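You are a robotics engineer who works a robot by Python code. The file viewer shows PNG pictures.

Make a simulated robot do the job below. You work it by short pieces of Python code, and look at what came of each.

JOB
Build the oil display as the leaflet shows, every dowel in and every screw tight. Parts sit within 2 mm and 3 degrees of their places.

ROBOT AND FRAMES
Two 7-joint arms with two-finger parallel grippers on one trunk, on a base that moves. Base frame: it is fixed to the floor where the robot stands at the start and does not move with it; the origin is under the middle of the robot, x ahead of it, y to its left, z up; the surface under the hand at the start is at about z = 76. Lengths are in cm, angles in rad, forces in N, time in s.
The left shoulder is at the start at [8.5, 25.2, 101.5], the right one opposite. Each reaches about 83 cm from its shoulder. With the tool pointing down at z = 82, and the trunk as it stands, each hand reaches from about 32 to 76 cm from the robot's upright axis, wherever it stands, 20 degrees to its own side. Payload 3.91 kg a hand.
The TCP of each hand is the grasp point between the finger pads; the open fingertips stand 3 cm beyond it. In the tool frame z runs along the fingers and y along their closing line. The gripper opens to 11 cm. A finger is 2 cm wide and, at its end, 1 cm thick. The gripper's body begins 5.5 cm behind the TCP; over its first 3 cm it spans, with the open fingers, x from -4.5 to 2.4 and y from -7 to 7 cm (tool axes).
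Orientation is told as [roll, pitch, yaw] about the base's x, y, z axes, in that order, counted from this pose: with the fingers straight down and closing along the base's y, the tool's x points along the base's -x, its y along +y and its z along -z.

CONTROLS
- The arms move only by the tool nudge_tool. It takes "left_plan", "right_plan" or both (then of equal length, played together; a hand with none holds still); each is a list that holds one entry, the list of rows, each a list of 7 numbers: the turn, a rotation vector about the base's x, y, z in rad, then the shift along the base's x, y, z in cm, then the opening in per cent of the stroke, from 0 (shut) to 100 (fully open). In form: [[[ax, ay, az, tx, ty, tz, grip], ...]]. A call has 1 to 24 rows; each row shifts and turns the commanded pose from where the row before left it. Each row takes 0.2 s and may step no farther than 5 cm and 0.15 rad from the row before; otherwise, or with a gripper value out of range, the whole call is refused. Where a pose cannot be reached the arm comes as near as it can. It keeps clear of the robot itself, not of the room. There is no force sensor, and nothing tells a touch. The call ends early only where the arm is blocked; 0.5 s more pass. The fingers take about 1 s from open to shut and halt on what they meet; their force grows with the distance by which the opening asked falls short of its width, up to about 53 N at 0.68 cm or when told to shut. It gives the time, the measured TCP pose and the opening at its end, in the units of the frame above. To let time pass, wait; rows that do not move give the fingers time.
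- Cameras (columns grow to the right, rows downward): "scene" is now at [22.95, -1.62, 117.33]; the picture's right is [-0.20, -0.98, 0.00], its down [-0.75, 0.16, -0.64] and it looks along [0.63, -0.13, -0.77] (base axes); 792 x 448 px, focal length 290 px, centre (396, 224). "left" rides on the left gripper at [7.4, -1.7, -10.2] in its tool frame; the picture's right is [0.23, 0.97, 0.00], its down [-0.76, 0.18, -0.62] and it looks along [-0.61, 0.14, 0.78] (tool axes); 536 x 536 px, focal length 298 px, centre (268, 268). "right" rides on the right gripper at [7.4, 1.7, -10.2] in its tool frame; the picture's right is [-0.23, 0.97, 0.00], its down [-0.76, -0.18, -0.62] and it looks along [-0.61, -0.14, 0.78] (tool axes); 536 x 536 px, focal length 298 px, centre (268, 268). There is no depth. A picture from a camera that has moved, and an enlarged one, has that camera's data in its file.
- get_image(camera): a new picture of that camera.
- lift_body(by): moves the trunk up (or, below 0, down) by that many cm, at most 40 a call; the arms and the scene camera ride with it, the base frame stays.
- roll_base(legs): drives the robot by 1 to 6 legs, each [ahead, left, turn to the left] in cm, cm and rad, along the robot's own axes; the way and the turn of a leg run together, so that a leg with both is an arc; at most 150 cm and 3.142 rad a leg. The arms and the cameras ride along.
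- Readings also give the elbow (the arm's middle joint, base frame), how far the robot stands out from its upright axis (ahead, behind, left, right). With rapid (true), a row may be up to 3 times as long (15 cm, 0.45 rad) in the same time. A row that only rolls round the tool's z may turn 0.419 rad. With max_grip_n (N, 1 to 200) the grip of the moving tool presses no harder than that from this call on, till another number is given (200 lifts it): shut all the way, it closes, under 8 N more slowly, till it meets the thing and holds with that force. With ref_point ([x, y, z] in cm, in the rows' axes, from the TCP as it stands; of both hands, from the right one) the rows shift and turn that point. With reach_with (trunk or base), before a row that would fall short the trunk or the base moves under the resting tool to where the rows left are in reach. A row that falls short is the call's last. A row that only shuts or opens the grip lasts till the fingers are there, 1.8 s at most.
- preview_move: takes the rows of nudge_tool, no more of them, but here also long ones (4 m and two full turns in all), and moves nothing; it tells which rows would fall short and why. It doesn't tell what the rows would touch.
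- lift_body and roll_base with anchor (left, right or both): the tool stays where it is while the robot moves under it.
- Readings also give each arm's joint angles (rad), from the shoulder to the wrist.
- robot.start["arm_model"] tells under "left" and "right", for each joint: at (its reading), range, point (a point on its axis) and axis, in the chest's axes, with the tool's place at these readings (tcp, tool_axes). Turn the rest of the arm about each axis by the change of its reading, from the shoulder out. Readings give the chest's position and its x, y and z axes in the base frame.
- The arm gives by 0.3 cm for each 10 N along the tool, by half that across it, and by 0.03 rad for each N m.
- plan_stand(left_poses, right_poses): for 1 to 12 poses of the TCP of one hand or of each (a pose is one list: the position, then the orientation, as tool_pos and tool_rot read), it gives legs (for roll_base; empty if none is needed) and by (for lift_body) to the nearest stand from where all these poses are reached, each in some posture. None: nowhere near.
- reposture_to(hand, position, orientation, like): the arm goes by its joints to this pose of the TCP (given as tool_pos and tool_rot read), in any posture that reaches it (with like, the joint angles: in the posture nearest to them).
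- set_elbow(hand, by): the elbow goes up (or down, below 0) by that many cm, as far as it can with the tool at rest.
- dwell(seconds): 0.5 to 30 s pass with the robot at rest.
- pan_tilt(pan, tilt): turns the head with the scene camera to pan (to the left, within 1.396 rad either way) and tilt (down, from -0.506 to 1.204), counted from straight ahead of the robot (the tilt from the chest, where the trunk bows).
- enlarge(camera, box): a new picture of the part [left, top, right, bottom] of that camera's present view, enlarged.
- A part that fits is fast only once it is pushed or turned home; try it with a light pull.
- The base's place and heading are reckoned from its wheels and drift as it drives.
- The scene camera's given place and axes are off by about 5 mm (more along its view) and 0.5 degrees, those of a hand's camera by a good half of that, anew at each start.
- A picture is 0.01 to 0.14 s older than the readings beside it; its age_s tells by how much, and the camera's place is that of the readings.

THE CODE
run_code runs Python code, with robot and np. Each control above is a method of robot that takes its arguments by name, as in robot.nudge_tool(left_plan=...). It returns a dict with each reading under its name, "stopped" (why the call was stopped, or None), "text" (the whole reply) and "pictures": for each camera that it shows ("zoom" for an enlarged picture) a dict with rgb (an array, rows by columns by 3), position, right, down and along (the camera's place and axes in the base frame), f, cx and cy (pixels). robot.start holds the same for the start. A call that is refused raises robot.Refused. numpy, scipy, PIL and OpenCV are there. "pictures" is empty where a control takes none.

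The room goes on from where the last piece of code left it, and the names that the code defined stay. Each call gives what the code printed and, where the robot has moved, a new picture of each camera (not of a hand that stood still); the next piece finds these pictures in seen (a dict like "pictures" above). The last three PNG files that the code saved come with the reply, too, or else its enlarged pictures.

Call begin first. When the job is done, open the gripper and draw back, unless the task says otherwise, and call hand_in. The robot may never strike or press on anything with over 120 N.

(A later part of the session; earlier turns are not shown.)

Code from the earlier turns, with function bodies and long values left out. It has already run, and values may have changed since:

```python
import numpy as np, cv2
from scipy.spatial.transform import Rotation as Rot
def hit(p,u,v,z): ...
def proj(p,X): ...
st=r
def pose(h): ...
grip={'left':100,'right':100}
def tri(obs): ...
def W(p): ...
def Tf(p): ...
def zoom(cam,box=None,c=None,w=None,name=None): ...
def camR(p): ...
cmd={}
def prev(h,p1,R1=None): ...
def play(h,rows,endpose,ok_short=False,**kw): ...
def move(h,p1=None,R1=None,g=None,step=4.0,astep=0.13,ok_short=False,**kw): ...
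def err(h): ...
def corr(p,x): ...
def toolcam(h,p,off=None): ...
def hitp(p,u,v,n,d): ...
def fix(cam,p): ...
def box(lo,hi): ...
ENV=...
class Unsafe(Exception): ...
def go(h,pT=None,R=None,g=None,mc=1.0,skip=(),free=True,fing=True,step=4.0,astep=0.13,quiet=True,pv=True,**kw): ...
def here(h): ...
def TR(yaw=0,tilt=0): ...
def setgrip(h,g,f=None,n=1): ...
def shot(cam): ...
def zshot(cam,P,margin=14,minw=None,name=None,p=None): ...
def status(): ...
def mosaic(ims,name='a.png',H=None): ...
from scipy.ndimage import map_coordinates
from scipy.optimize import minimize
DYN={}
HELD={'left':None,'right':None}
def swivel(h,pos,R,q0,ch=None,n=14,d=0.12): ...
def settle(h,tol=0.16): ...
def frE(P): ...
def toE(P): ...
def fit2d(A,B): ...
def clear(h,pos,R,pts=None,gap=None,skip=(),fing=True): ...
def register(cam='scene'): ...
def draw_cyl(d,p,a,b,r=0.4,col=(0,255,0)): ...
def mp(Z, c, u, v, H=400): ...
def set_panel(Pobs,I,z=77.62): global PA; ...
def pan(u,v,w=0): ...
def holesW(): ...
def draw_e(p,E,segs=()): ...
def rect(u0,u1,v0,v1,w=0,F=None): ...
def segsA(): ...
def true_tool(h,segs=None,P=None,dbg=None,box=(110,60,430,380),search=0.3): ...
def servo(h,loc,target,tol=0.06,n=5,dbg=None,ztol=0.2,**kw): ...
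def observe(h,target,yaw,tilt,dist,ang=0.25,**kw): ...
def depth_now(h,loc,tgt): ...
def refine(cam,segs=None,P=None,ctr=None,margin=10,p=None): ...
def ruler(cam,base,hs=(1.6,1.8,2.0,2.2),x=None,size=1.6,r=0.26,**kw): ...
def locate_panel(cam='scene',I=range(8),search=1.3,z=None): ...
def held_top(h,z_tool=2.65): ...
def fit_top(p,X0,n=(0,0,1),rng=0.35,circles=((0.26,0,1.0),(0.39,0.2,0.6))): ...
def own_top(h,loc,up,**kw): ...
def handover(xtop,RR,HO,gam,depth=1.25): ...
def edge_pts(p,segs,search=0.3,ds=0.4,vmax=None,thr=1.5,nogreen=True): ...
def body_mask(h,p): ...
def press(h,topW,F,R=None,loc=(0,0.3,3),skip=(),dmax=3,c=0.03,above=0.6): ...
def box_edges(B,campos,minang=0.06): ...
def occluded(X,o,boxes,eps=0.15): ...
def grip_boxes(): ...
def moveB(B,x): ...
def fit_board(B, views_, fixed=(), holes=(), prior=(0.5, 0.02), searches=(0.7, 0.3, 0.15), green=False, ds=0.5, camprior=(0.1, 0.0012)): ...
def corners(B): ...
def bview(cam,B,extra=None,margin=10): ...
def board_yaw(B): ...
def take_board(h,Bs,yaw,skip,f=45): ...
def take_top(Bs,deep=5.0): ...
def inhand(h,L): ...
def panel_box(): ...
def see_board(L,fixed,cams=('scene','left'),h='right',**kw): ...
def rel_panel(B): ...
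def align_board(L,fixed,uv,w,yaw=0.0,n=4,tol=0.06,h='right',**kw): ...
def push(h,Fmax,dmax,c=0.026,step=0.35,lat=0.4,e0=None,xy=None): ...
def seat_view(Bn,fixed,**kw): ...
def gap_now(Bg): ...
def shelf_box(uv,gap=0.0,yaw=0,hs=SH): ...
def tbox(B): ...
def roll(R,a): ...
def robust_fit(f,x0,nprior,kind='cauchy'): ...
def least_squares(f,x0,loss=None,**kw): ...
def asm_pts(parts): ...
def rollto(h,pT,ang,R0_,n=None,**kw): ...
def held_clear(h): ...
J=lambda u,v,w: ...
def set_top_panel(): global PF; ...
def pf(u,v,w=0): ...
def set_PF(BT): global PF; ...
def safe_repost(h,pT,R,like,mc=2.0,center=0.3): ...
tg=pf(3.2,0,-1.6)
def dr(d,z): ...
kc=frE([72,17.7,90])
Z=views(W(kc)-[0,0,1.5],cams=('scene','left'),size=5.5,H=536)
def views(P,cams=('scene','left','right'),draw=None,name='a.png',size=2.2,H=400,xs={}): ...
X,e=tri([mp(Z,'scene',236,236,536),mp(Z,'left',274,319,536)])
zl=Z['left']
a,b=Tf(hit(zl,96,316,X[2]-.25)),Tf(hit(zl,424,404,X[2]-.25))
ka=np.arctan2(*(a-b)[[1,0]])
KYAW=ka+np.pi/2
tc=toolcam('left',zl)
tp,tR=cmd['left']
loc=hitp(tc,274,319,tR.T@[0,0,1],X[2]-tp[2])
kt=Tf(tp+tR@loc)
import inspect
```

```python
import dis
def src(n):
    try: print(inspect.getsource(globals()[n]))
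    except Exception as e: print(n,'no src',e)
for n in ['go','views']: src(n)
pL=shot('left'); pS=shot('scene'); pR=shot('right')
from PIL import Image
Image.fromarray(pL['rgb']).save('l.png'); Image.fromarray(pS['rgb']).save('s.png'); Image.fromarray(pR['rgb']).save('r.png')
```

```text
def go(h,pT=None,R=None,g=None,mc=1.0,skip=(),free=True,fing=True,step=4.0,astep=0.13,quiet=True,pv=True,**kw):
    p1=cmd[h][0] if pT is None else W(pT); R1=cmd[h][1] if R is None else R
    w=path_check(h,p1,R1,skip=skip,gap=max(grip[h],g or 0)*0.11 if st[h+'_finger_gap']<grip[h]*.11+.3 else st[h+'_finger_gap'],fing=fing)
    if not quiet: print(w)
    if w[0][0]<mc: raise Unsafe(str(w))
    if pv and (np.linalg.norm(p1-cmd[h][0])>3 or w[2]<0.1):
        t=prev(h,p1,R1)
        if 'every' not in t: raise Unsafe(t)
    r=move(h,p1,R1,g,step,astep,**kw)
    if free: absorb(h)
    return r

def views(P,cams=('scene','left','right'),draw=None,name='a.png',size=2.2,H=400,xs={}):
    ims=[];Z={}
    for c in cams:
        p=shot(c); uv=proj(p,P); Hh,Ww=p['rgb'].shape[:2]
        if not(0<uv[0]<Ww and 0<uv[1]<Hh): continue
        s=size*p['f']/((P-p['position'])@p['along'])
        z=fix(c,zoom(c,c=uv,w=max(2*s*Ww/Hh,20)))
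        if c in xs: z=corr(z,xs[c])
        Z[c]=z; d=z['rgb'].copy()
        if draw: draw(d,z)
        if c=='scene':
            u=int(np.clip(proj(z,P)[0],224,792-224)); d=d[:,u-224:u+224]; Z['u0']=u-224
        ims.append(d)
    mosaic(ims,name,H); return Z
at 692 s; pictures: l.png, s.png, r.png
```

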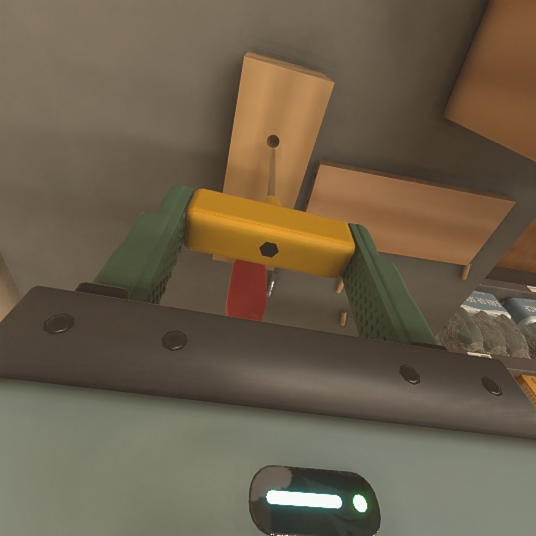

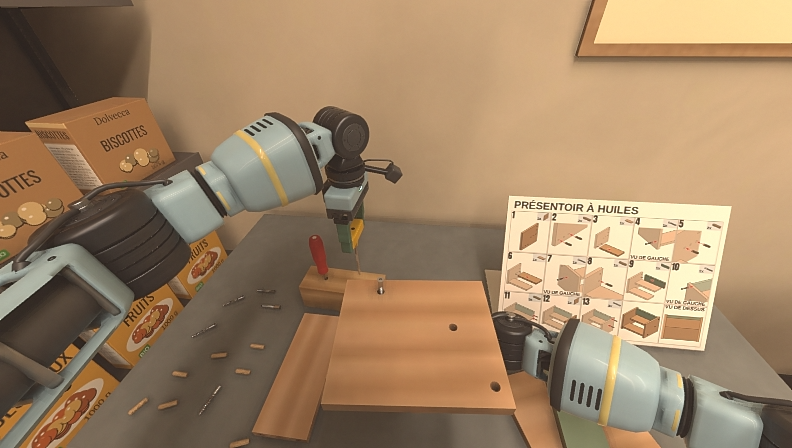

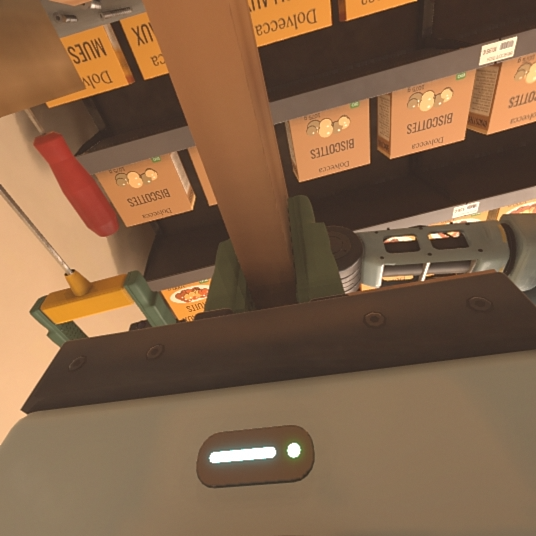

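```python
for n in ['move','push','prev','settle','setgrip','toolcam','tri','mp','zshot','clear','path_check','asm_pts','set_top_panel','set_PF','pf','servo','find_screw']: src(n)
print(Tf(st['chest_pos']) if 'chest_pos' in st else [k for k in st])
for z in (110,115,119,122):
    print(z, prev('left',W((53.8,9.7,z)),TR(1.54,0)))
```

```text
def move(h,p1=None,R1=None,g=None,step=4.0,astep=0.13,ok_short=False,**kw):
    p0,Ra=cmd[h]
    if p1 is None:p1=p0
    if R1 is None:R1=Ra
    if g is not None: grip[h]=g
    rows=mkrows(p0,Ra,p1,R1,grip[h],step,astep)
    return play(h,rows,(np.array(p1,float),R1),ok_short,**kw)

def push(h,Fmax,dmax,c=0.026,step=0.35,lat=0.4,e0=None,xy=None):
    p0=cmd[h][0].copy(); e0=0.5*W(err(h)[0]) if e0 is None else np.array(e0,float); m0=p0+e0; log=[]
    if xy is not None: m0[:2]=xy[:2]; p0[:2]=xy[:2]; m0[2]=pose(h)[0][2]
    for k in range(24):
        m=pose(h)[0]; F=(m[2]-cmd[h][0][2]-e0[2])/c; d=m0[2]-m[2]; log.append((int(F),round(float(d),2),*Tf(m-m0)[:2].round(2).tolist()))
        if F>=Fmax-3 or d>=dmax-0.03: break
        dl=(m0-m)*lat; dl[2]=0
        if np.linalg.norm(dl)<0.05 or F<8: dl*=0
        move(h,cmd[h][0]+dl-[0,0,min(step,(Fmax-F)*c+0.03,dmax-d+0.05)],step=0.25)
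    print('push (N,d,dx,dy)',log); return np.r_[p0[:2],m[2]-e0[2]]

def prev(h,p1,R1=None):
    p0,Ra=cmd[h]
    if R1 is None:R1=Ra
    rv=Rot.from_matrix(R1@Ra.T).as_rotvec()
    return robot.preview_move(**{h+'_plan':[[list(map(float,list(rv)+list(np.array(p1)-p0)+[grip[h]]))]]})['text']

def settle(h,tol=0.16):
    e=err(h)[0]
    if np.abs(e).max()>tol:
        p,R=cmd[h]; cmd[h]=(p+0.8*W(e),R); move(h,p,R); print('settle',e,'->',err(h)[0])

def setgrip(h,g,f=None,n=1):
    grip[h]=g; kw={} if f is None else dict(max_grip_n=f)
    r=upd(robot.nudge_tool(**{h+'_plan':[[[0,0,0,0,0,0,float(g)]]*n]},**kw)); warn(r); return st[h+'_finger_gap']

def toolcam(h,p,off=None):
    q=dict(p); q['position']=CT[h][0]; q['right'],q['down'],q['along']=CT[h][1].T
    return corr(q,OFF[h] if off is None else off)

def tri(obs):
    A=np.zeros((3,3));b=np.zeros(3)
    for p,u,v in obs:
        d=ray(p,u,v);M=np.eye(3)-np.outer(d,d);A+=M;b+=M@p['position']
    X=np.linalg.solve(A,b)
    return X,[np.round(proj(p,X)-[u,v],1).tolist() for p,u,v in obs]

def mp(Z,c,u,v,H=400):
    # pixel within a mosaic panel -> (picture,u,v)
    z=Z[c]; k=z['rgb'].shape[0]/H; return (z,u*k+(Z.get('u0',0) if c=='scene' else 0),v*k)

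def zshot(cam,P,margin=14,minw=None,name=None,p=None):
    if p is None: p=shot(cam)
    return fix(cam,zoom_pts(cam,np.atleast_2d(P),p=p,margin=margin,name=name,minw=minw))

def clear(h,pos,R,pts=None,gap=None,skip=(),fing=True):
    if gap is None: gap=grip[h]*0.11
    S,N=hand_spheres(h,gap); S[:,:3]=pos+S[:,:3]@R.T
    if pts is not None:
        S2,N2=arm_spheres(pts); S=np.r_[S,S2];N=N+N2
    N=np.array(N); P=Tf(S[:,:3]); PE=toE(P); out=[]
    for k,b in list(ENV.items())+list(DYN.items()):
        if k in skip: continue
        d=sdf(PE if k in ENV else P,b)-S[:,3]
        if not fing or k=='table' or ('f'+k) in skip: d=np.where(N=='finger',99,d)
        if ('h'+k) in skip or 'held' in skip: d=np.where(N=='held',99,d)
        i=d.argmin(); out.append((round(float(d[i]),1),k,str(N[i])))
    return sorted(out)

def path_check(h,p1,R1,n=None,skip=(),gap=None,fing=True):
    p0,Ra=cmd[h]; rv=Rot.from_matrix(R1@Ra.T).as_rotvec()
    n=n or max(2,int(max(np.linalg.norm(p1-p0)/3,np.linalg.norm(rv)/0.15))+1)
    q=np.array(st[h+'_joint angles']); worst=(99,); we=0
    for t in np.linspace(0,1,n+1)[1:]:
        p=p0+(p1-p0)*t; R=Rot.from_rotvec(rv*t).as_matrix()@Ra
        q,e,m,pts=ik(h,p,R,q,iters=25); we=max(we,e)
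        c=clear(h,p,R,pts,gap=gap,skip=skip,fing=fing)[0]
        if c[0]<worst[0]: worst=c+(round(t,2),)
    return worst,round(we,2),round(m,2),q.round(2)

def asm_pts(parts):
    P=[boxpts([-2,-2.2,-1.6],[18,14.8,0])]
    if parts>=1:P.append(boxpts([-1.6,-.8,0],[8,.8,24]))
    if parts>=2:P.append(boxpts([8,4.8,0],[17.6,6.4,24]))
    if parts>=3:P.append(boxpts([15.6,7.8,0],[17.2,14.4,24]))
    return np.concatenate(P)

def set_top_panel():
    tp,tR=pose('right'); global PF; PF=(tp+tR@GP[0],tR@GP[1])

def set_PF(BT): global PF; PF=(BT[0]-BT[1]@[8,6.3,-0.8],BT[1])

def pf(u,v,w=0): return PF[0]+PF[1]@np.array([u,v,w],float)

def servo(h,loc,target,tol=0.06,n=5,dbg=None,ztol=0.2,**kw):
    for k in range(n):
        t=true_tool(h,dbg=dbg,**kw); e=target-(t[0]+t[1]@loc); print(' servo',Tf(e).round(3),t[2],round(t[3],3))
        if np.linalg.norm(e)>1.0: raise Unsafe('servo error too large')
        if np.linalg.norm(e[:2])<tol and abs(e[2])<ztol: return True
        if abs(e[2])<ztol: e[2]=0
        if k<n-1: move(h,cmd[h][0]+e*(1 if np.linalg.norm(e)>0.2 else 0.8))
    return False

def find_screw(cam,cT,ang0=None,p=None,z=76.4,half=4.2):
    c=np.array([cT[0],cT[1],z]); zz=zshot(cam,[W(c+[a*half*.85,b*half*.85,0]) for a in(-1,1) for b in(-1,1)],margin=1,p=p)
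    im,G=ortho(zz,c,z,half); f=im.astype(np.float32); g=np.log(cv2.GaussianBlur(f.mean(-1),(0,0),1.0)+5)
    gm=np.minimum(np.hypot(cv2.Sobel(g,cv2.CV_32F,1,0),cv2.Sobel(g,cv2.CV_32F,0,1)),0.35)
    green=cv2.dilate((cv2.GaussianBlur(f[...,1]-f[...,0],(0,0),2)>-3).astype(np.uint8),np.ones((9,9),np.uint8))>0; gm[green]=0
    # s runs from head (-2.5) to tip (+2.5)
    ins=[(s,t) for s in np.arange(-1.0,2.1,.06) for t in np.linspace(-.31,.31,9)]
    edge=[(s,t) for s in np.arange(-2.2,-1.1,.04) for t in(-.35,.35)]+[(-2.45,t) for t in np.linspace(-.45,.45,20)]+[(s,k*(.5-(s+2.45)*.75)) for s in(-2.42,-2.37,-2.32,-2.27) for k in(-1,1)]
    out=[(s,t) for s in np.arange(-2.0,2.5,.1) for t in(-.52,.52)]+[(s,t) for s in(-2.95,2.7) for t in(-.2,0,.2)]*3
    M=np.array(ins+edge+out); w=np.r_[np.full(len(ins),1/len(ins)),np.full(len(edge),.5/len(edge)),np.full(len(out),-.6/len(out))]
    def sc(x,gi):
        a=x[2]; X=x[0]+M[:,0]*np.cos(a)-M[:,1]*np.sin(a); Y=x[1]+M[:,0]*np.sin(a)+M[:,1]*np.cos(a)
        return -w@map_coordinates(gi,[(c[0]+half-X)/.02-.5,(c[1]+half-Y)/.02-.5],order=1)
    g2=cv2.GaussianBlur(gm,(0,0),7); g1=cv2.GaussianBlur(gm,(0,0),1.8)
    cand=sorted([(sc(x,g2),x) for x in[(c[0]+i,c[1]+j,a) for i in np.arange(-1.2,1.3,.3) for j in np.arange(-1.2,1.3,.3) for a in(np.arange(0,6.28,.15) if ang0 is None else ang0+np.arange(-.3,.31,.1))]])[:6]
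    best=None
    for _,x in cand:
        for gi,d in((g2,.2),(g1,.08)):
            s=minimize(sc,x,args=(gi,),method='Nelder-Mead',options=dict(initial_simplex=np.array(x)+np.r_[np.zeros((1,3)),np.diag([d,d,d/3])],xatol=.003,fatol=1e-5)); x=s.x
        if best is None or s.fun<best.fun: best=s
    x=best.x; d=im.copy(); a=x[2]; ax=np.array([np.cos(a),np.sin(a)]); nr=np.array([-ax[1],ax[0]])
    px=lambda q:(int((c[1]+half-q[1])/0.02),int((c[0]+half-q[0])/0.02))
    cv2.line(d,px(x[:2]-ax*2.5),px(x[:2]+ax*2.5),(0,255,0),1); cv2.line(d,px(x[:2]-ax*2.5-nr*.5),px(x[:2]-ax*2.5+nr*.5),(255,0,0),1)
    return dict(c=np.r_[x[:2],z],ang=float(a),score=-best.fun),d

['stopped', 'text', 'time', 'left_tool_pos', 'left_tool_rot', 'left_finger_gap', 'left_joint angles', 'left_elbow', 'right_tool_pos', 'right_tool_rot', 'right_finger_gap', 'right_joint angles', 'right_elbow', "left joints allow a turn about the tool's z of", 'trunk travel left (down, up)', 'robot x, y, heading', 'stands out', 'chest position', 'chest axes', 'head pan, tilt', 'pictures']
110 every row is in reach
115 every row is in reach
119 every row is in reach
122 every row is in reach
at 692 s; pictures: scene
```

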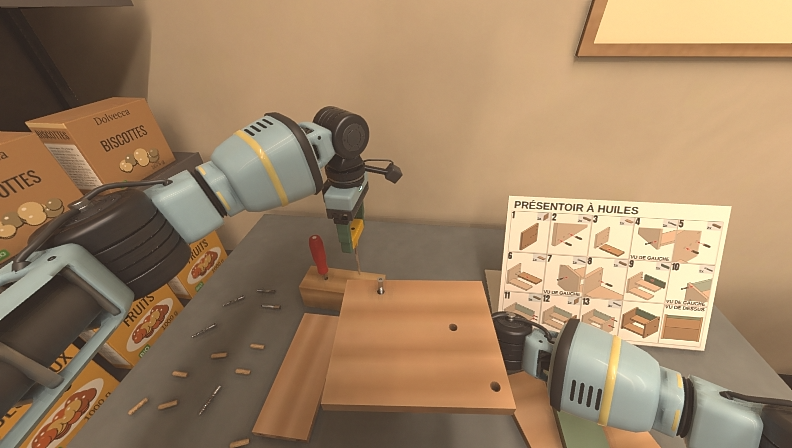

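```python
print([ (j['range']) for j in robot.start['arm_model']['left']['joints']] if 'joints' in robot.start['arm_model']['left'] else robot.start['arm_model']['left'].keys())
print(st['chest position'],st['trunk travel left (down, up)'],st["left joints allow a turn about the tool's z of"])
go('left',(71,18.5,106),skip=('key','red'))
go('left',(66,16,120))
go('left',(60,13,120))
status()
p,R=pose('left')
Z=views(p+R@[0,0,13.5],cams=('scene','left'),size=2.5,H=500)
```

```text
dict_keys(['at', 'range', 'point', 'axis', 'slides', 'tcp', 'tool_axes'])
[11.98, -1.47, 117.1] [-42.3, 9.2] [5.236, -0.698]
left [ 59.97  13.09 120.04] rpy [-0.   -0.    1.54] gap 7.51 q [2.459, 0.398, -1.588, 1.381, 1.967, -1.808, 2.566] elb [ 42.  37. 131.] [(12.5, 'screw', 'finger'), (15.1, 'A', 'finger')]
right [54.21  8.07 90.11] rpy [ 3.09 -1.57 -1.4 ] gap 1.57 q [1.412, 0.447, -1.527, 1.457, -0.161, 0.668, 1.143] elb [ 40. -35.  99.] [(-0.3, 's1', 'finger'), (-0.2, 'A', 'held')]
at 695 s; pictures: scene, right, left, a.png
```

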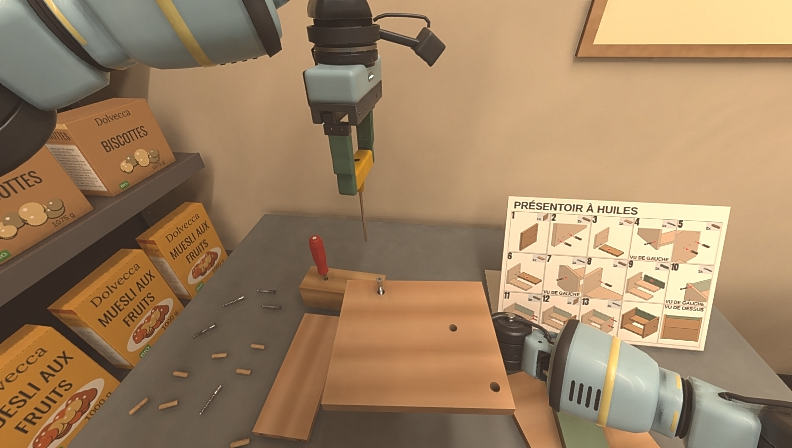

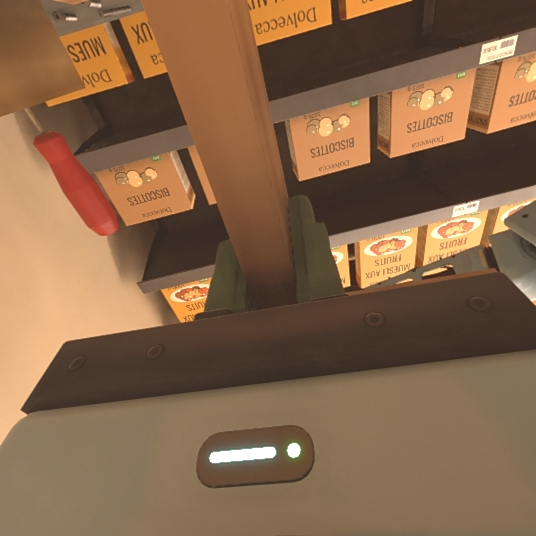

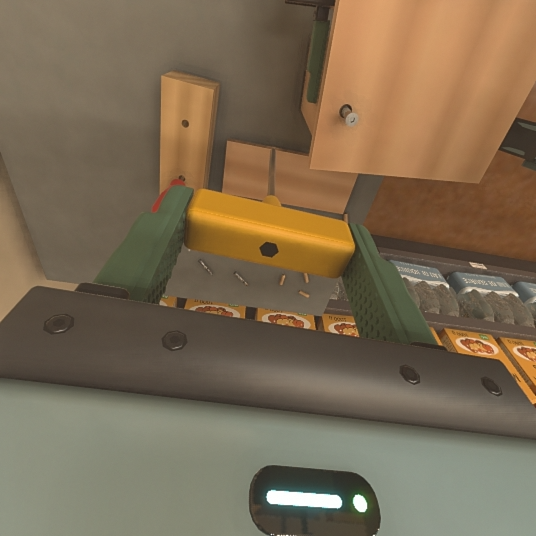

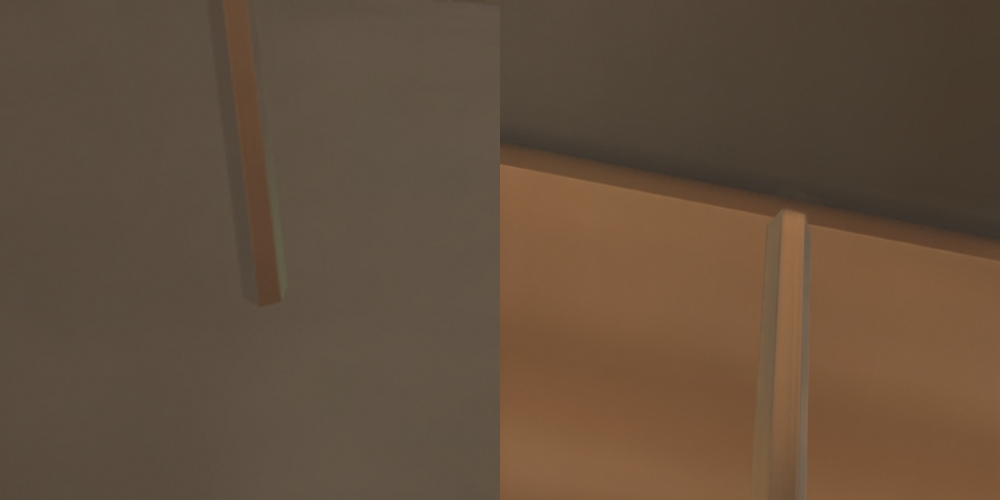

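```python
print(robot.start['arm_model']['left']['range'])
X,res=tri([mp(Z,'scene',263,296,500),mp(Z,'left',287,226,500)])
p,R=pose('left'); print(Tf(X),res,R.T@(X-p))
print(Z['scene']['f'],Z['left']['f'])
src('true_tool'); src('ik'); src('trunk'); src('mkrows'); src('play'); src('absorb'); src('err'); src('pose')
```

```text
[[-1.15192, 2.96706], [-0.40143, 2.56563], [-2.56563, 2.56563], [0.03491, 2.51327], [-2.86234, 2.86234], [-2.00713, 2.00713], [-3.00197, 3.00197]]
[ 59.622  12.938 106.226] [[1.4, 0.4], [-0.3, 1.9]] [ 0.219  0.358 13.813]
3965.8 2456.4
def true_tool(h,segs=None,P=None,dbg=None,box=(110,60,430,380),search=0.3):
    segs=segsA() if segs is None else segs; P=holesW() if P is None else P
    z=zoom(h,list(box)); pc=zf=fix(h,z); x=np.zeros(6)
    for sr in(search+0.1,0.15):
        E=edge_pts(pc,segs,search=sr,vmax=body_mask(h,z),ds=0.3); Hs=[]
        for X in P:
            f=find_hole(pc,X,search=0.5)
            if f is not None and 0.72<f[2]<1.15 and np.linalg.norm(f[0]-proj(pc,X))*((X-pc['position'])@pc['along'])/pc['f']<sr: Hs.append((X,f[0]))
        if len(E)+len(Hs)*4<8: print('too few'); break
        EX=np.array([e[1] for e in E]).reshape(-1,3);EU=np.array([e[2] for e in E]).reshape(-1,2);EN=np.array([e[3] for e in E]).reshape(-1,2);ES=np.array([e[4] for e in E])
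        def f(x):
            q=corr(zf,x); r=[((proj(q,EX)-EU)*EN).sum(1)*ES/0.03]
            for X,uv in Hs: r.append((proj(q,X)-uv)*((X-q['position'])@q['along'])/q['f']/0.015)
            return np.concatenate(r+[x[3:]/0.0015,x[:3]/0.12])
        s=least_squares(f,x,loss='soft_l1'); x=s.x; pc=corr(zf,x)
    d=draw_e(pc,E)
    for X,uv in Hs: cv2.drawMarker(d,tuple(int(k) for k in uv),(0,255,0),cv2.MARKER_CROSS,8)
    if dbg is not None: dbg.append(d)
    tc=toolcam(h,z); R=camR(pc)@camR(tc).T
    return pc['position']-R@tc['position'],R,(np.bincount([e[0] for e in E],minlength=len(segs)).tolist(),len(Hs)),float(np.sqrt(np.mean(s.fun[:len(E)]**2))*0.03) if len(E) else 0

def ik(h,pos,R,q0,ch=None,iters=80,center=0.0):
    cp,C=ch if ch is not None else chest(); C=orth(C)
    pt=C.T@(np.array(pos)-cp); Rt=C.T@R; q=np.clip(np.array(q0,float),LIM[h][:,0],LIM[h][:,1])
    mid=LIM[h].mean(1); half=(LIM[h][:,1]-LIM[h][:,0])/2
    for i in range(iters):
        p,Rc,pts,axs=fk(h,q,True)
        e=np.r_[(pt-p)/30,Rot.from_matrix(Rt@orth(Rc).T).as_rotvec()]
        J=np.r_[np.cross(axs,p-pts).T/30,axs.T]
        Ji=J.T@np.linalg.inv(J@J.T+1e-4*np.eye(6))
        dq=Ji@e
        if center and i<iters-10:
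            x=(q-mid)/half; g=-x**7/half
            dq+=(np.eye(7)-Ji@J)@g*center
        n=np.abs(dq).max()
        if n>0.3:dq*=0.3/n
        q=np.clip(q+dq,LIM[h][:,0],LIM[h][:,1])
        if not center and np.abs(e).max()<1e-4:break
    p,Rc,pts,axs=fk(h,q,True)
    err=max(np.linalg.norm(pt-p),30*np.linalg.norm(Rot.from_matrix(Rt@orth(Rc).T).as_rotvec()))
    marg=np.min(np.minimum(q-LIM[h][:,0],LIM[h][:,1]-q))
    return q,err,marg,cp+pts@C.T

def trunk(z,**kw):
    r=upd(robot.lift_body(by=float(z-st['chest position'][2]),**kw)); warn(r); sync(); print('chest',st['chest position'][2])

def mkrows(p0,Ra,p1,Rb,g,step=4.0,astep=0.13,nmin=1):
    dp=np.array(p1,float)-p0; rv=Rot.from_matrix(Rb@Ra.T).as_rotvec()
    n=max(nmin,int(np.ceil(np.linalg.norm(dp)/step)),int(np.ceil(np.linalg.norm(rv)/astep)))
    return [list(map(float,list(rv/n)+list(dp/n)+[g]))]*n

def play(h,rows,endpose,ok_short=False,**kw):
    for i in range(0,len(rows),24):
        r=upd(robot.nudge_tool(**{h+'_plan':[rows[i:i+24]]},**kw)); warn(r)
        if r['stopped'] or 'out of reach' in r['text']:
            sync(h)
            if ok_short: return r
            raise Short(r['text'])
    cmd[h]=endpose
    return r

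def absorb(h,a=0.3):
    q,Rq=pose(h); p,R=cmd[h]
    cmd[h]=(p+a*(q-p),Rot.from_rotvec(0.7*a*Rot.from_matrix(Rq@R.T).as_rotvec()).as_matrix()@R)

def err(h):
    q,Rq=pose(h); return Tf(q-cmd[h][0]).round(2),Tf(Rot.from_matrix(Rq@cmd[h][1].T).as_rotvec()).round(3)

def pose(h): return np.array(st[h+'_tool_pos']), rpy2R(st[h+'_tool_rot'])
at 695 s; pictures: none, as the robot has not moved
```

```python
KT=np.array([0.22,0.36,13.81])
go('left',(56,11,121.5))
ims=[];OBS=[]
for yaw in (1.8,0.55,-0.7,-1.95,-3.2):
    y0=np.arctan2(*(Tf(cmd['left'][1]@[-1,0,0])[[1,0]]))
    go('left',None,TR(yaw,0),pv=False)
    p,R=pose('left')
    z=zshot('scene',[p+R@KT+[0,0,-0.8],p+R@(KT*0.45)],margin=2)
    OBS.append((z,p,R)); d=z['rgb'].copy()
    for s in (1,.75,.5):
        cv2.drawMarker(d,tuple(int(k) for k in proj(z,p+R@(KT*s))),(0,255,0),cv2.MARKER_CROSS,8)
    u=int(np.clip(proj(z,p+R@KT)[0],120,792-120)); ims.append(d[:,u-120:u+120])
    print(yaw,np.round(st['left_joint angles'],2),err('left'),st["left joints allow a turn about the tool's z of"])
mosaic(ims,'a.png',448)
```

```text
1.8 [ 2.57  0.39 -1.66  1.48  2.1  -1.74  2.92] (array([ 0.05, -0.01,  0.02]), array([-0.004, -0.   ,  0.002])) [5.934, -0.349]
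0.55 [ 2.49  0.39 -1.54  1.47  2.02 -1.83  1.7 ] (array([ 0.06, -0.09, -0.02]), array([-0.001,  0.002,  0.001])) [4.712, -1.396]
-0.7 [ 2.49  0.39 -1.54  1.48  2.01 -1.83  0.46] (array([ 0.05, -0.07, -0.04]), array([ 0.003, -0.001,  0.002])) [3.491, -2.793]
-1.95 [ 2.5   0.39 -1.56  1.47  2.03 -1.82 -0.81] (array([ 0.06, -0.07, -0.03]), array([ 0.004,  0.005, -0.002])) [2.269, -4.014]
-3.2 [ 2.48  0.39 -1.52  1.48  2.   -1.84 -2.04] (array([ 0.11, -0.  , -0.03]), array([ 0.002, -0.002,  0.001])) [1.047, -5.236]
at 707 s; pictures: scene, right, left, a.png
```

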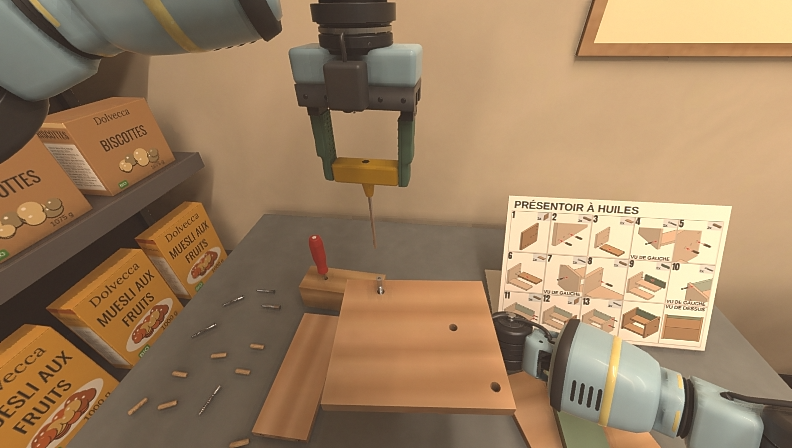

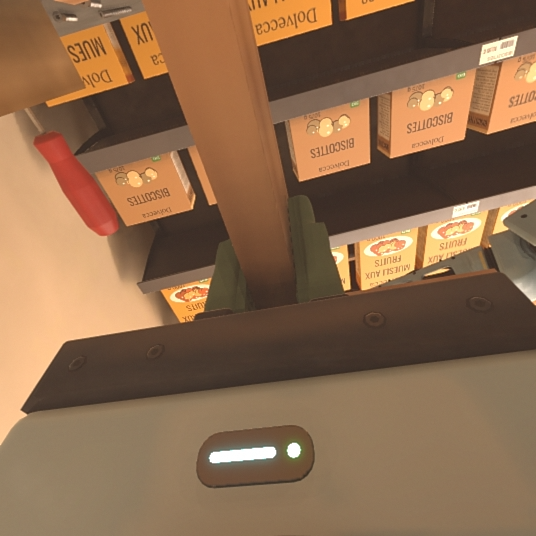

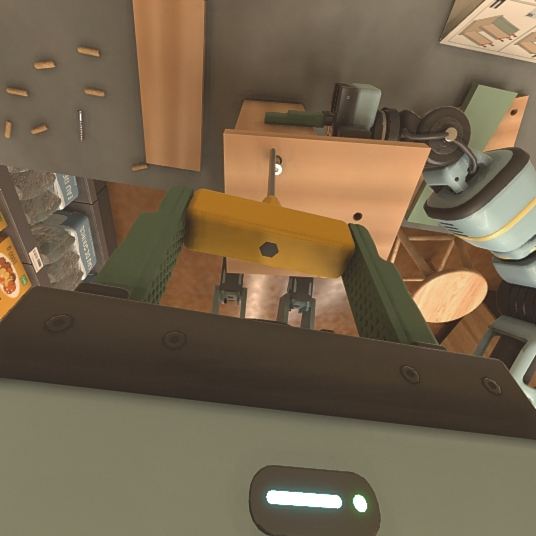

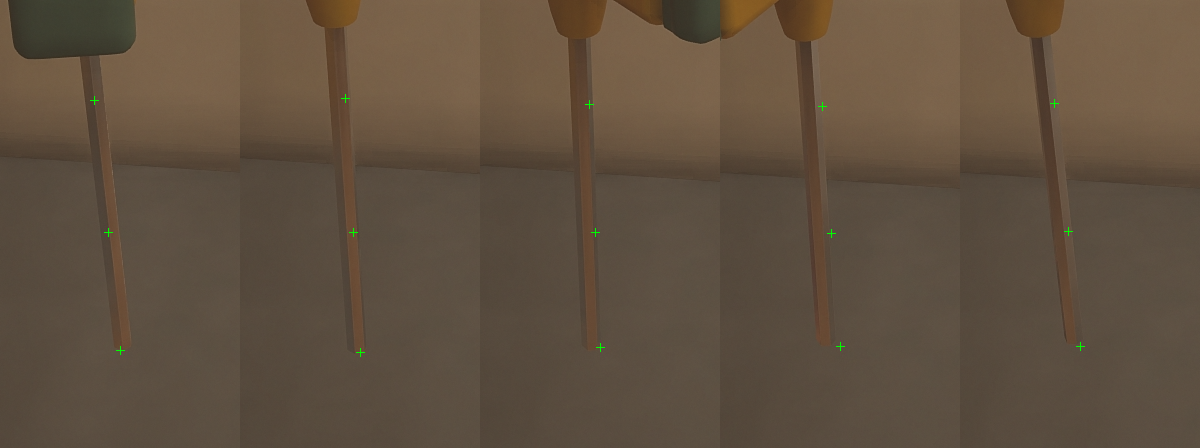

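```python
tips=[(122.5,347),(117,350),(111,348),(105,343),(112,342)]
ups=[(95,100),(100,98),(102,104),(91,106),(87,103)]
def f(x):
    T=x[:3]; U=np.r_[x[3:5],6.9]; o=W([0,x[5],x[6]]); r=[]
    for (z,p,R),t,u in zip(OBS,tips,ups):
        u0=int(np.clip(proj(z,p+R@KT)[0],120,792-120))-120
        r+=list(proj(z,p+R@T+o)-[t[0]+u0,t[1]]); r.append((proj(z,p+R@U+o)-[u[0]+u0,u[1]])[0])
    return np.r_[r,x[6]/0.01]
import scipy.optimize as so
s=so.least_squares(f,np.r_[KT,0,0,0,0]); print(s.x.round(3),s.fun.round(1))
zl=zshot('left',[pose('left')[0]+pose('left')[1]@k for k in(KT,KT*0.3)],margin=4,name='k.png')
tc=toolcam('left',zl)
print('own',proj(tc,s.x[:3]),proj(tc,np.r_[s.x[3:5],6.9]))
d=zl['rgb'].copy()
for X in (s.x[:3],np.r_[s.x[3:5],6.9]): cv2.drawMarker(d,tuple(int(k) for k in proj(tc,X)),(0,255,0),cv2.MARKER_CROSS,8)
Image.fromarray(d).save('k.png')
p,R=pose('left')
z2=zshot('left',[p+R@[0,0,0.6]],minw=60,name='k2.png')
```

```text
[ 0.363  0.3   13.732  0.209  0.152  0.145 -0.001] [-2.3 -1.5 -2.4  1.7  2.5  1.5  0.   0.8 -2.1  2.5  0.2 -0.2  1.4 -2.4  0.3 -0.1]
own [253.852 100.198] [246.784 325.837]
at 707 s; pictures: k.png, k2.png
```

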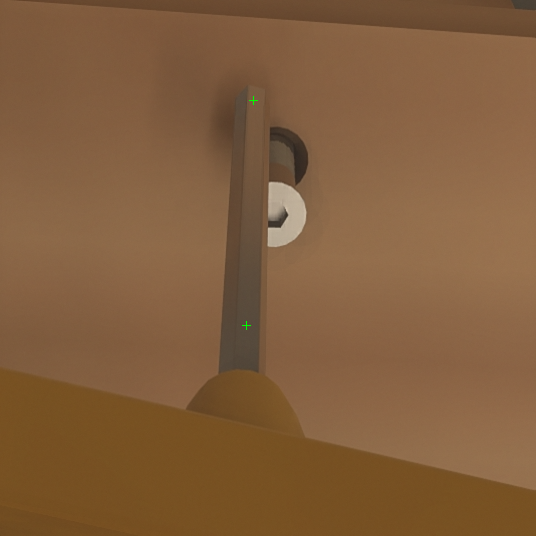

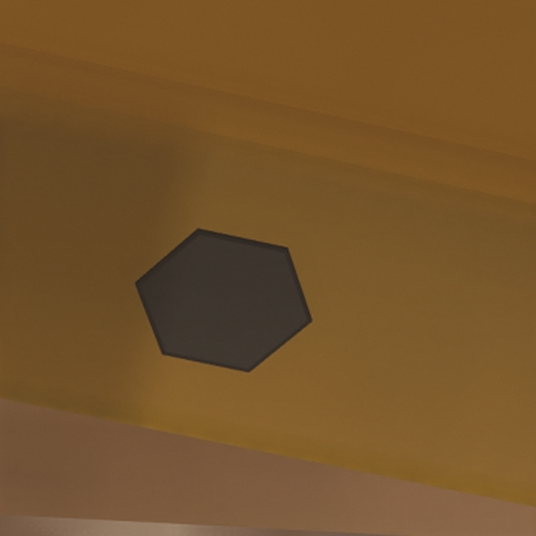

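```python
KT=np.array([0.35,0.26,13.77]); KD=np.array([0.021,0.023,1.0]); KD/=np.linalg.norm(KD)
def kR(yaw,ax=None):
    Rk=Rot.align_vectors([[0,0,1]],[KD])[0].as_matrix()   # takes KD to z
    R=TR(yaw,0)@Rk
    if ax is not None: R=Rot.align_vectors([-np.array(ax)],[[0,0,-1]])[0].as_matrix()@R
    return R
KY=-3.2
def kspin(yaw,tipW,ax=None,astep=0.145,step=1.0,**kw):
    # turn about the key's own axis, the tip going straight to tipW
    global KY
    p0,R0_=cmd['left']; t0=p0+R0_@KT; n=max(1,int(np.ceil(abs(yaw-KY)/astep)),int(np.ceil(np.linalg.norm(tipW-t0)/step)))
    rows=[];pp,RR_=p0,R0_
    for i in range(1,n+1):
        R=kR(KY+(yaw-KY)*i/n,ax); p=t0+(tipW-t0)*i/n-R@KT
        rv=Rot.from_matrix(R@RR_.T).as_rotvec()
        if np.linalg.norm(rv)>0.149: rv*=0.149/np.linalg.norm(rv); R=Rot.from_rotvec(rv).as_matrix()@RR_
        rows.append(list(map(float,list(rv)+list(p-pp)+[grip['left']]))); pp,RR_=p,R
    KY=yaw
    return play('left',rows,(pp,RR_),**kw)
def ktip(): p,R=pose('left'); return p+R@KT
def kcmd(): p,R=cmd['left']; return p+R@KT
set_top_panel(); tg=pf(3.2,0,-1.6); print(Tf(tg),Tf(PF[1][:,2]))
kspin(1.2,tg+W([1.3,0,4.2]))
print(Tf(ktip()),np.round(st['left_joint angles'],2))
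Z=views(tg+[0,0,2.7],cams=('scene','left'),size=2.0,H=536)
```

```text
[ 53.998   9.776 101.723] [ 0.002  0.003 -1.   ]
[ 55.289   9.936 105.924] [ 2.68  0.37 -1.83  1.55  2.17 -1.6   2.31]
at 714 s; pictures: scene, right, left, a.png
```

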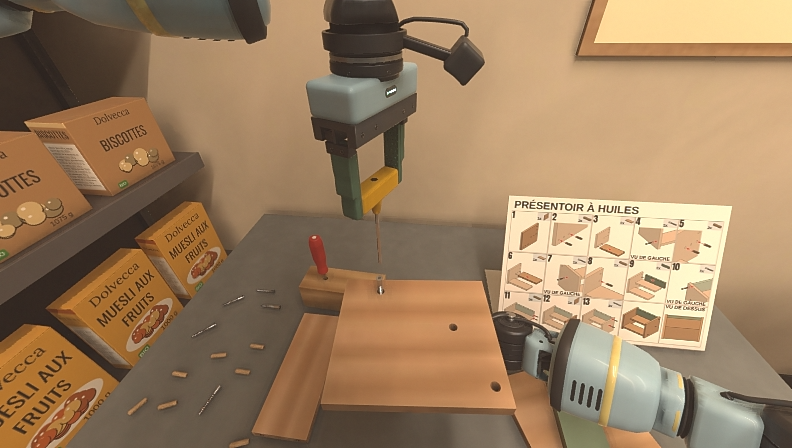

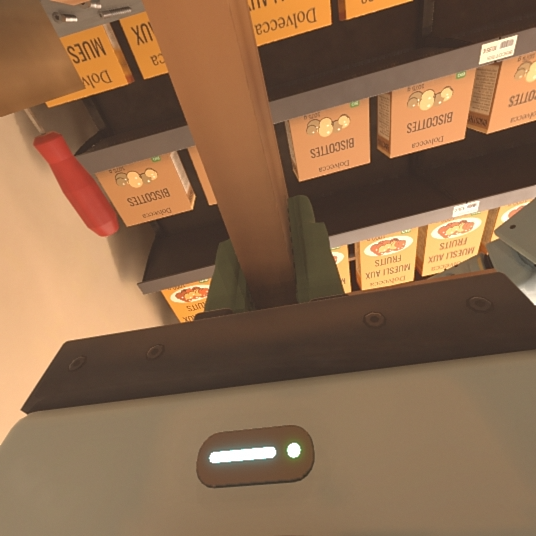

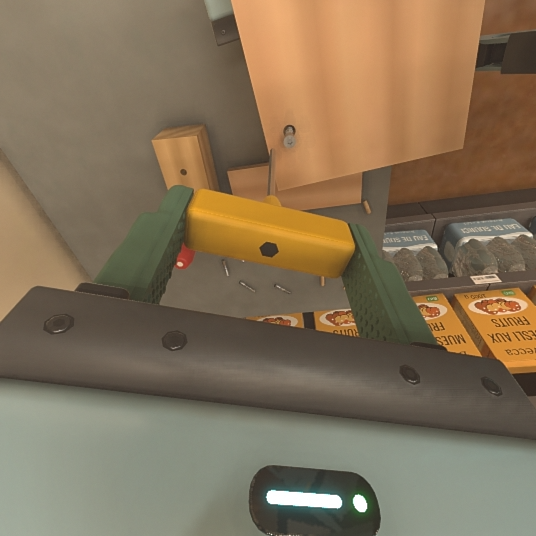

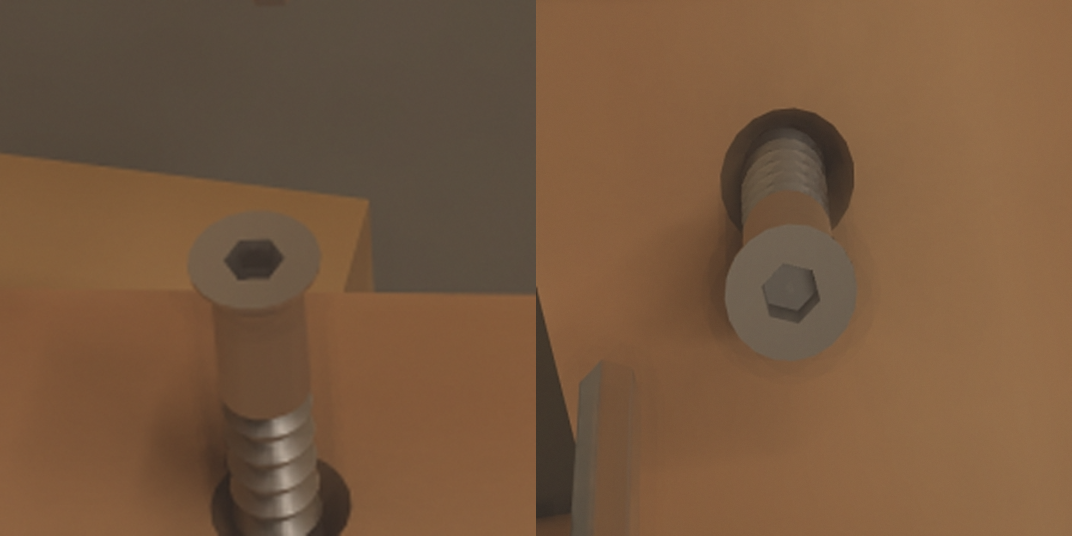

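```python
def plane_grad(z,c,half=1.3,res=0.01):
    g=np.arange(-half,half+1e-6,res); A,B=np.meshgrid(g,g,indexing='ij')
    P=c+A[...,None]*W([1,0,0])+B[...,None]*W([0,1,0]); uv=proj(z,P.reshape(-1,3)).reshape(*A.shape,2).astype(np.float32)
    im=cv2.remap(z['rgb'],uv[...,0]-.5,uv[...,1]-.5,cv2.INTER_LINEAR,borderMode=cv2.BORDER_REPLICATE)
    f=np.log(cv2.GaussianBlur(im.astype(np.float32),(0,0),1.5)+8); f=np.dstack([f.mean(-1),1.5*(f[...,0]-f[...,2])])
    return im,np.gradient(f,axis=0),np.gradient(f,axis=1),g
def head_fit(z,c,search=0.45,r=0.5,hexa=True):
    im,GX,GY,g=plane_grad(z,c); n=len(g); res=g[1]-g[0]
    def sc(P,N,cap=0.03):
        i=(P[...,0]-g[0])/res; j=(P[...,1]-g[0])/res; v=0
        for k in range(2):
            v=v+(map_coordinates(GX[...,k],[i,j],order=1)*N[...,0]+map_coordinates(GY[...,k],[i,j],order=1)*N[...,1])**2
        return np.minimum(np.sqrt(v),cap).mean(-1)/cap
    a=np.linspace(0,2*np.pi,72,endpoint=False); N=np.c_[np.cos(a),np.sin(a)]
    def hexp(t,ap=0.2):
        an=t+np.pi/6+np.arange(6)*np.pi/3; Nn=np.repeat(np.c_[np.cos(an),np.sin(an)],7,0); s=np.tile(np.linspace(-.1,.1,7),6)[:,None]
        return Nn*ap+s*np.c_[-Nn[:,1],Nn[:,0]],Nn
    o=np.arange(-search,search+.001,.015); C=np.array([(i,j) for i in o for j in o])
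    S=sc(C[:,None]+N*r,N[None]); best=None
    for k in np.argsort(-S)[:25]:
        for t in (np.arange(0,1.047,.08) if hexa else [0]):
            v=S[k]+(0.6*sc(C[k]+hexp(t)[0],hexp(t)[1]) if hexa else 0)
            if best is None or v>best[0]: best=(v,np.r_[C[k],t,r])
    F=lambda x:-(sc(x[:2]+N*x[3],N,.05)+(0.6*sc(x[:2]+hexp(x[2])[0],hexp(x[2])[1],.05) if hexa else 0))
    s=minimize(F,best[1],method='Nelder-Mead',options=dict(initial_simplex=best[1]+np.r_[np.zeros((1,4)),np.diag([.01,.01,.05,.01])],xatol=.001,fatol=1e-5)); x=s.x
    X=c+W([x[0],x[1],0]); return dict(X=X,uv=proj(z,X),ang=x[2]%(np.pi/3),r=x[3],s=float(sc(x[:2]+N*x[3],N)),sh=float(sc(x[:2]+hexp(x[2])[0],hexp(x[2])[1])))
def draw_head(d,z,X,ang,r=0.5):
    for k in range(6):
        q=proj(z,X+W([np.cos(ang+k*np.pi/3),np.sin(ang+k*np.pi/3),0])*0.231); cv2.circle(d,(int(q[0]),int(q[1])),2,(255,0,0),-1)
    for k in range(16):
        q=proj(z,X+W([np.cos(k*np.pi/8),np.sin(k*np.pi/8),0])*r); cv2.circle(d,(int(q[0]),int(q[1])),1,(0,255,0),-1)
H={c:head_fit(Z[c],tg+[0,0,2.7]) for c in('scene','left')}
for c in H: print(c,{k:(np.round(Tf(v),3) if k=='X' else np.round(v,3)) for k,v in H[c].items()})
X,res=tri([(Z[c],*H[c]['uv']) for c in H]); print('head',Tf(X),res)
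print('hole by left cam',Tf(hit(Z['left'],252,176,tg[2])))
print('tip',proj(Z['left'],ktip()))
ims=[]
for c in H:
    d=Z[c]['rgb'].copy(); draw_head(d,Z[c],H[c]['X'],H[c]['ang'],H[c]['r']); ims.append(d)
mosaic(ims,'a.png',448)
```

```text
scene {'X': array([ 54.006,   9.889, 104.423]), 'uv': array([377.377, 216.811]), 'ang': np.float64(0.62), 'r': np.float64(0.494), 's': np.float64(1.0), 'sh': np.float64(1.0)}
left {'X': array([ 54.12 ,   9.963, 104.423]), 'uv': array([254.746, 293.939]), 'ang': np.float64(0.683), 'r': np.float64(0.504), 's': np.float64(1.0), 'sh': np.float64(1.0)}
head [ 54.116   9.954 104.314] [[-4.1, -1.5], [-0.1, -5.7]]
hole by left cam [ 54.037   9.826 101.723]
tip [100.369 373.96 ]
at 714 s; pictures: a.png
```

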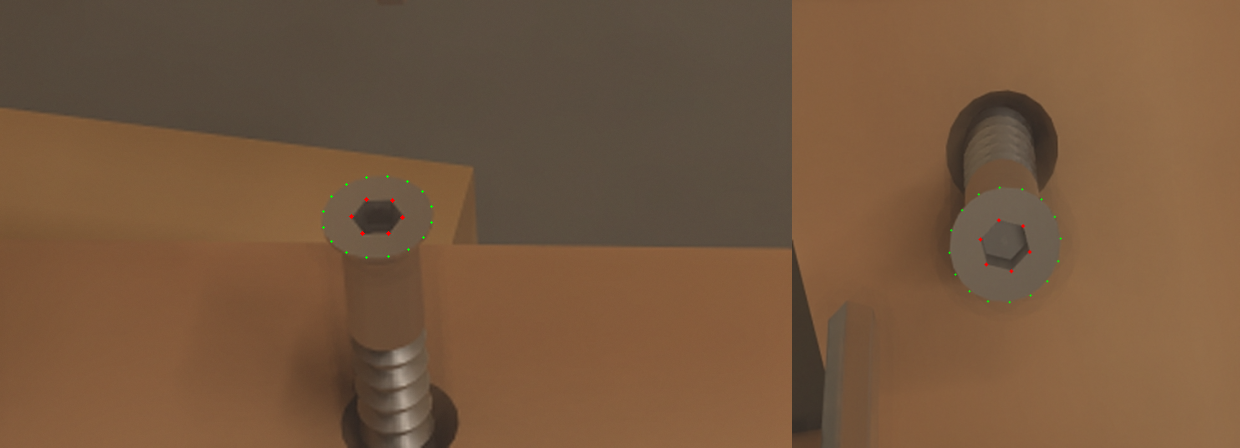

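```python
tc=toolcam('left',Z['left']); print(proj(tc,KT))
p,R=pose('left'); print('cam from pose',Tf(p+R@tc['position']),'cam given',Tf(Z['left']['position']))
print(Rot.from_matrix(R@camR(tc)@camR(Z['left']).T).as_rotvec())
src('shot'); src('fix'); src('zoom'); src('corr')
for i in range(3):
    pl=shot('left'); p,R=pose('left'); tc=toolcam('left',pl); print(Tf(p),Tf(p+R@tc['position']-pl['position']),Tf(Rot.from_matrix(R@camR(tc)@camR(pl).T).as_rotvec()))
```

```text
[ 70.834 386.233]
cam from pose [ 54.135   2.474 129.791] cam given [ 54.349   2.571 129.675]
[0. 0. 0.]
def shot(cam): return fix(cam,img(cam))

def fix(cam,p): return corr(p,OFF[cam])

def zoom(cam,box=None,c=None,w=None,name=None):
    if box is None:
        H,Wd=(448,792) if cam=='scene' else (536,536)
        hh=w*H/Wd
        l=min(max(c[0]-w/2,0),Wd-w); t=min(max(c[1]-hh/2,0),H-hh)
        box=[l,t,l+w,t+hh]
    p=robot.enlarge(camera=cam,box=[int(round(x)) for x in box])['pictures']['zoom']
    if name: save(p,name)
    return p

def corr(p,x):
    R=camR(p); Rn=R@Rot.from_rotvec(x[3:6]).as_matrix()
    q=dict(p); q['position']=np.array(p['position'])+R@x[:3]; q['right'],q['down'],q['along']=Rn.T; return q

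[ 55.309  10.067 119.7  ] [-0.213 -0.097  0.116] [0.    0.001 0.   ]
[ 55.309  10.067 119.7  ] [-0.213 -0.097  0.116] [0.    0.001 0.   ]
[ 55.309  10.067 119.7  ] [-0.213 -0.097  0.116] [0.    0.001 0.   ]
at 714 s; pictures: none, as the robot has not moved
```

```python
def cmdcam(h,z):
    tc=toolcam(h,z); p,R=cmd[h]; q=dict(z); q['position']=p+R@tc['position']
    q['right'],q['down'],q['along']=(R@camR(tc)).T; return q
def ksee(headW,search=0.45,dbg=None,hexa=False):
    pl=shot('left'); q=cmdcam('left',pl); uv=proj(q,headW)
    z=cmdcam('left',zoom('left',c=uv,w=56)); H=head_fit(z,headW,search=search,hexa=hexa)
    if dbg is not None:
        d=z['rgb'].copy(); draw_head(d,z,H['X'],H['ang'],H['r']); cv2.drawMarker(d,tuple(int(k) for k in proj(z,kcmd())),(255,255,0),cv2.MARKER_CROSS,10); dbg.append(d)
    return H
def ssee(P,dbg,size=1.6):
    p=shot('scene'); uv=proj(p,P); s=size*p['f']/((P-p['position'])@p['along'])
    z=fix('scene',zoom('scene',c=uv,w=max(2*s*792/448,20))); u=int(np.clip(proj(z,P)[0],224,792-224)); dbg.append(z['rgb'][:,u-224:u+224].copy()); return z
hz=104.35; head=np.r_[X[:2],hz]; dbg=[]
H=ksee(head,dbg=dbg,hexa=True); print(Tf(H['X']),H['ang'],H['r'])
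yaw=H['ang']+np.pi/6; head=H['X']
kspin(yaw,head+[0,0,1.2])
for i in range(3):
    H=ksee(head,dbg=dbg); e=H['X']-kcmd(); print(Tf(e),H['r'],H['s']); head=H['X']
    if i>0 and np.linalg.norm(e[:2])<0.04: break
    kspin(yaw,head+[0,0,0.45])
ssee(head,dbg); mosaic(dbg[-3:],'a.png',448)
```

```text
[ 53.902   9.766 104.35 ] 0.7020576211051389 0.5128378104507809
[ 0.035  0.025 -1.2  ] 0.5088902002743569 0.8875252257789447
[-0.106  0.004 -0.45 ] 0.501866251520849 0.893694895939299
[ 0.083  0.035 -0.45 ] 0.5012896467344881 0.8918019867650661
at 716 s; pictures: scene, right, left, a.png
```

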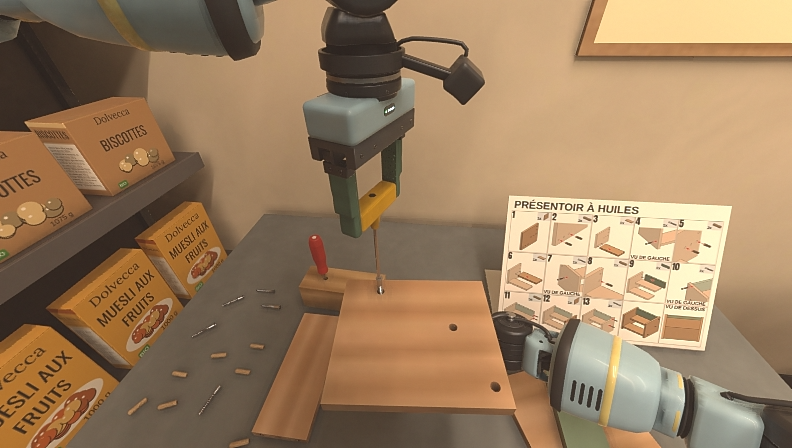

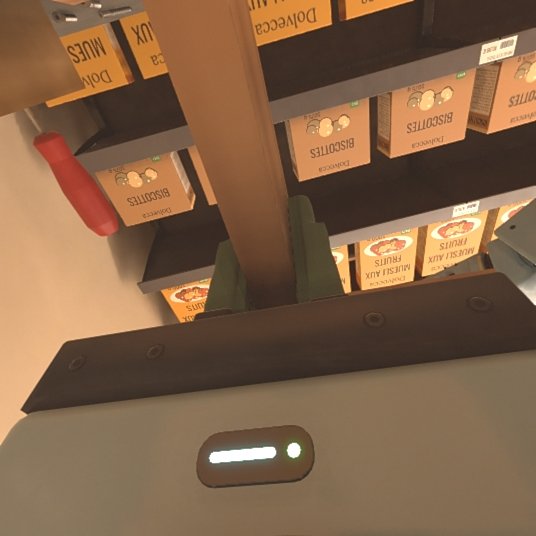

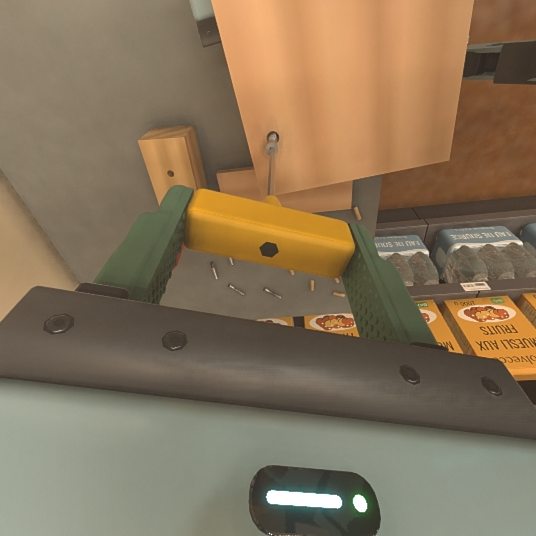

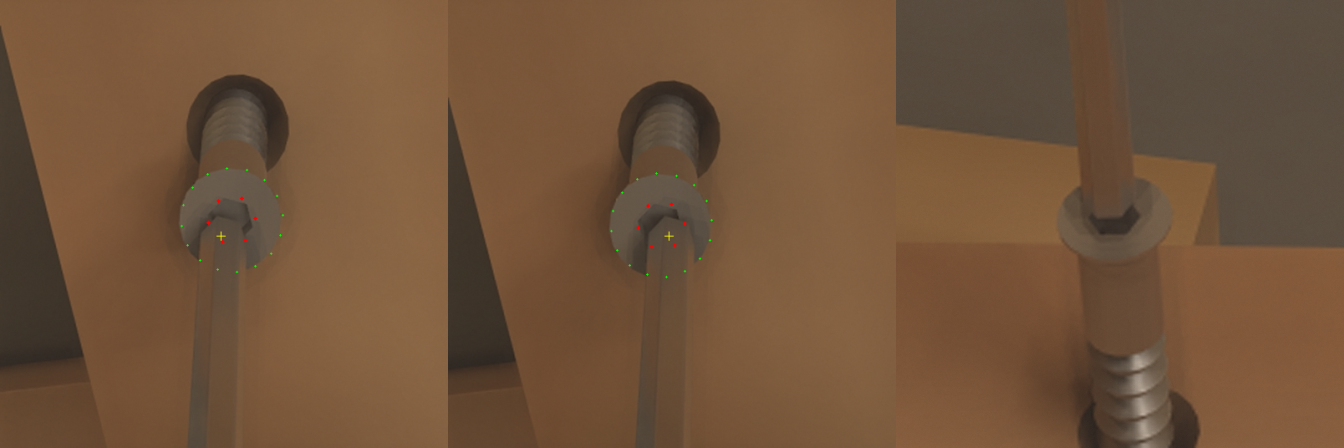

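```python
def kservo(yaw,head,hgt=0.45,tol=0.05,n=5,dbg=None):
    for i in range(n):
        H=ksee(head,dbg=dbg); e=H['X']-kcmd(); e[2]=0; head=H['X']
        if H['s']<0.55: raise Unsafe('head not found %.2f'%H['s'])
        if np.linalg.norm(e)<tol or i==n-1: break
        t=kcmd()+e*(0.9 if np.linalg.norm(e)>0.25 else 0.6); t[2]=head[2]+hgt; kspin(yaw,t)
    return head,Tf(e)[:2].round(2),i,round(H['r'],3)
dbg=[]
head,*inf=kservo(yaw,head,dbg=dbg); print(inf)
t=kcmd(); t[2]=head[2]-0.5; kspin(yaw,t,step=0.3)
print(err('left'))
ksee(head+[0,0,-.15],dbg=dbg); ssee(head,dbg); mosaic(dbg[-3:],'a.png',448)
```

```text
[array([-0.03,  0.04]), 2, np.float64(0.515)]
(array([-0.07, -0.12,  0.36]), array([-0.007,  0.   ,  0.002]))
at 718 s; pictures: scene, right, left, a.png
```

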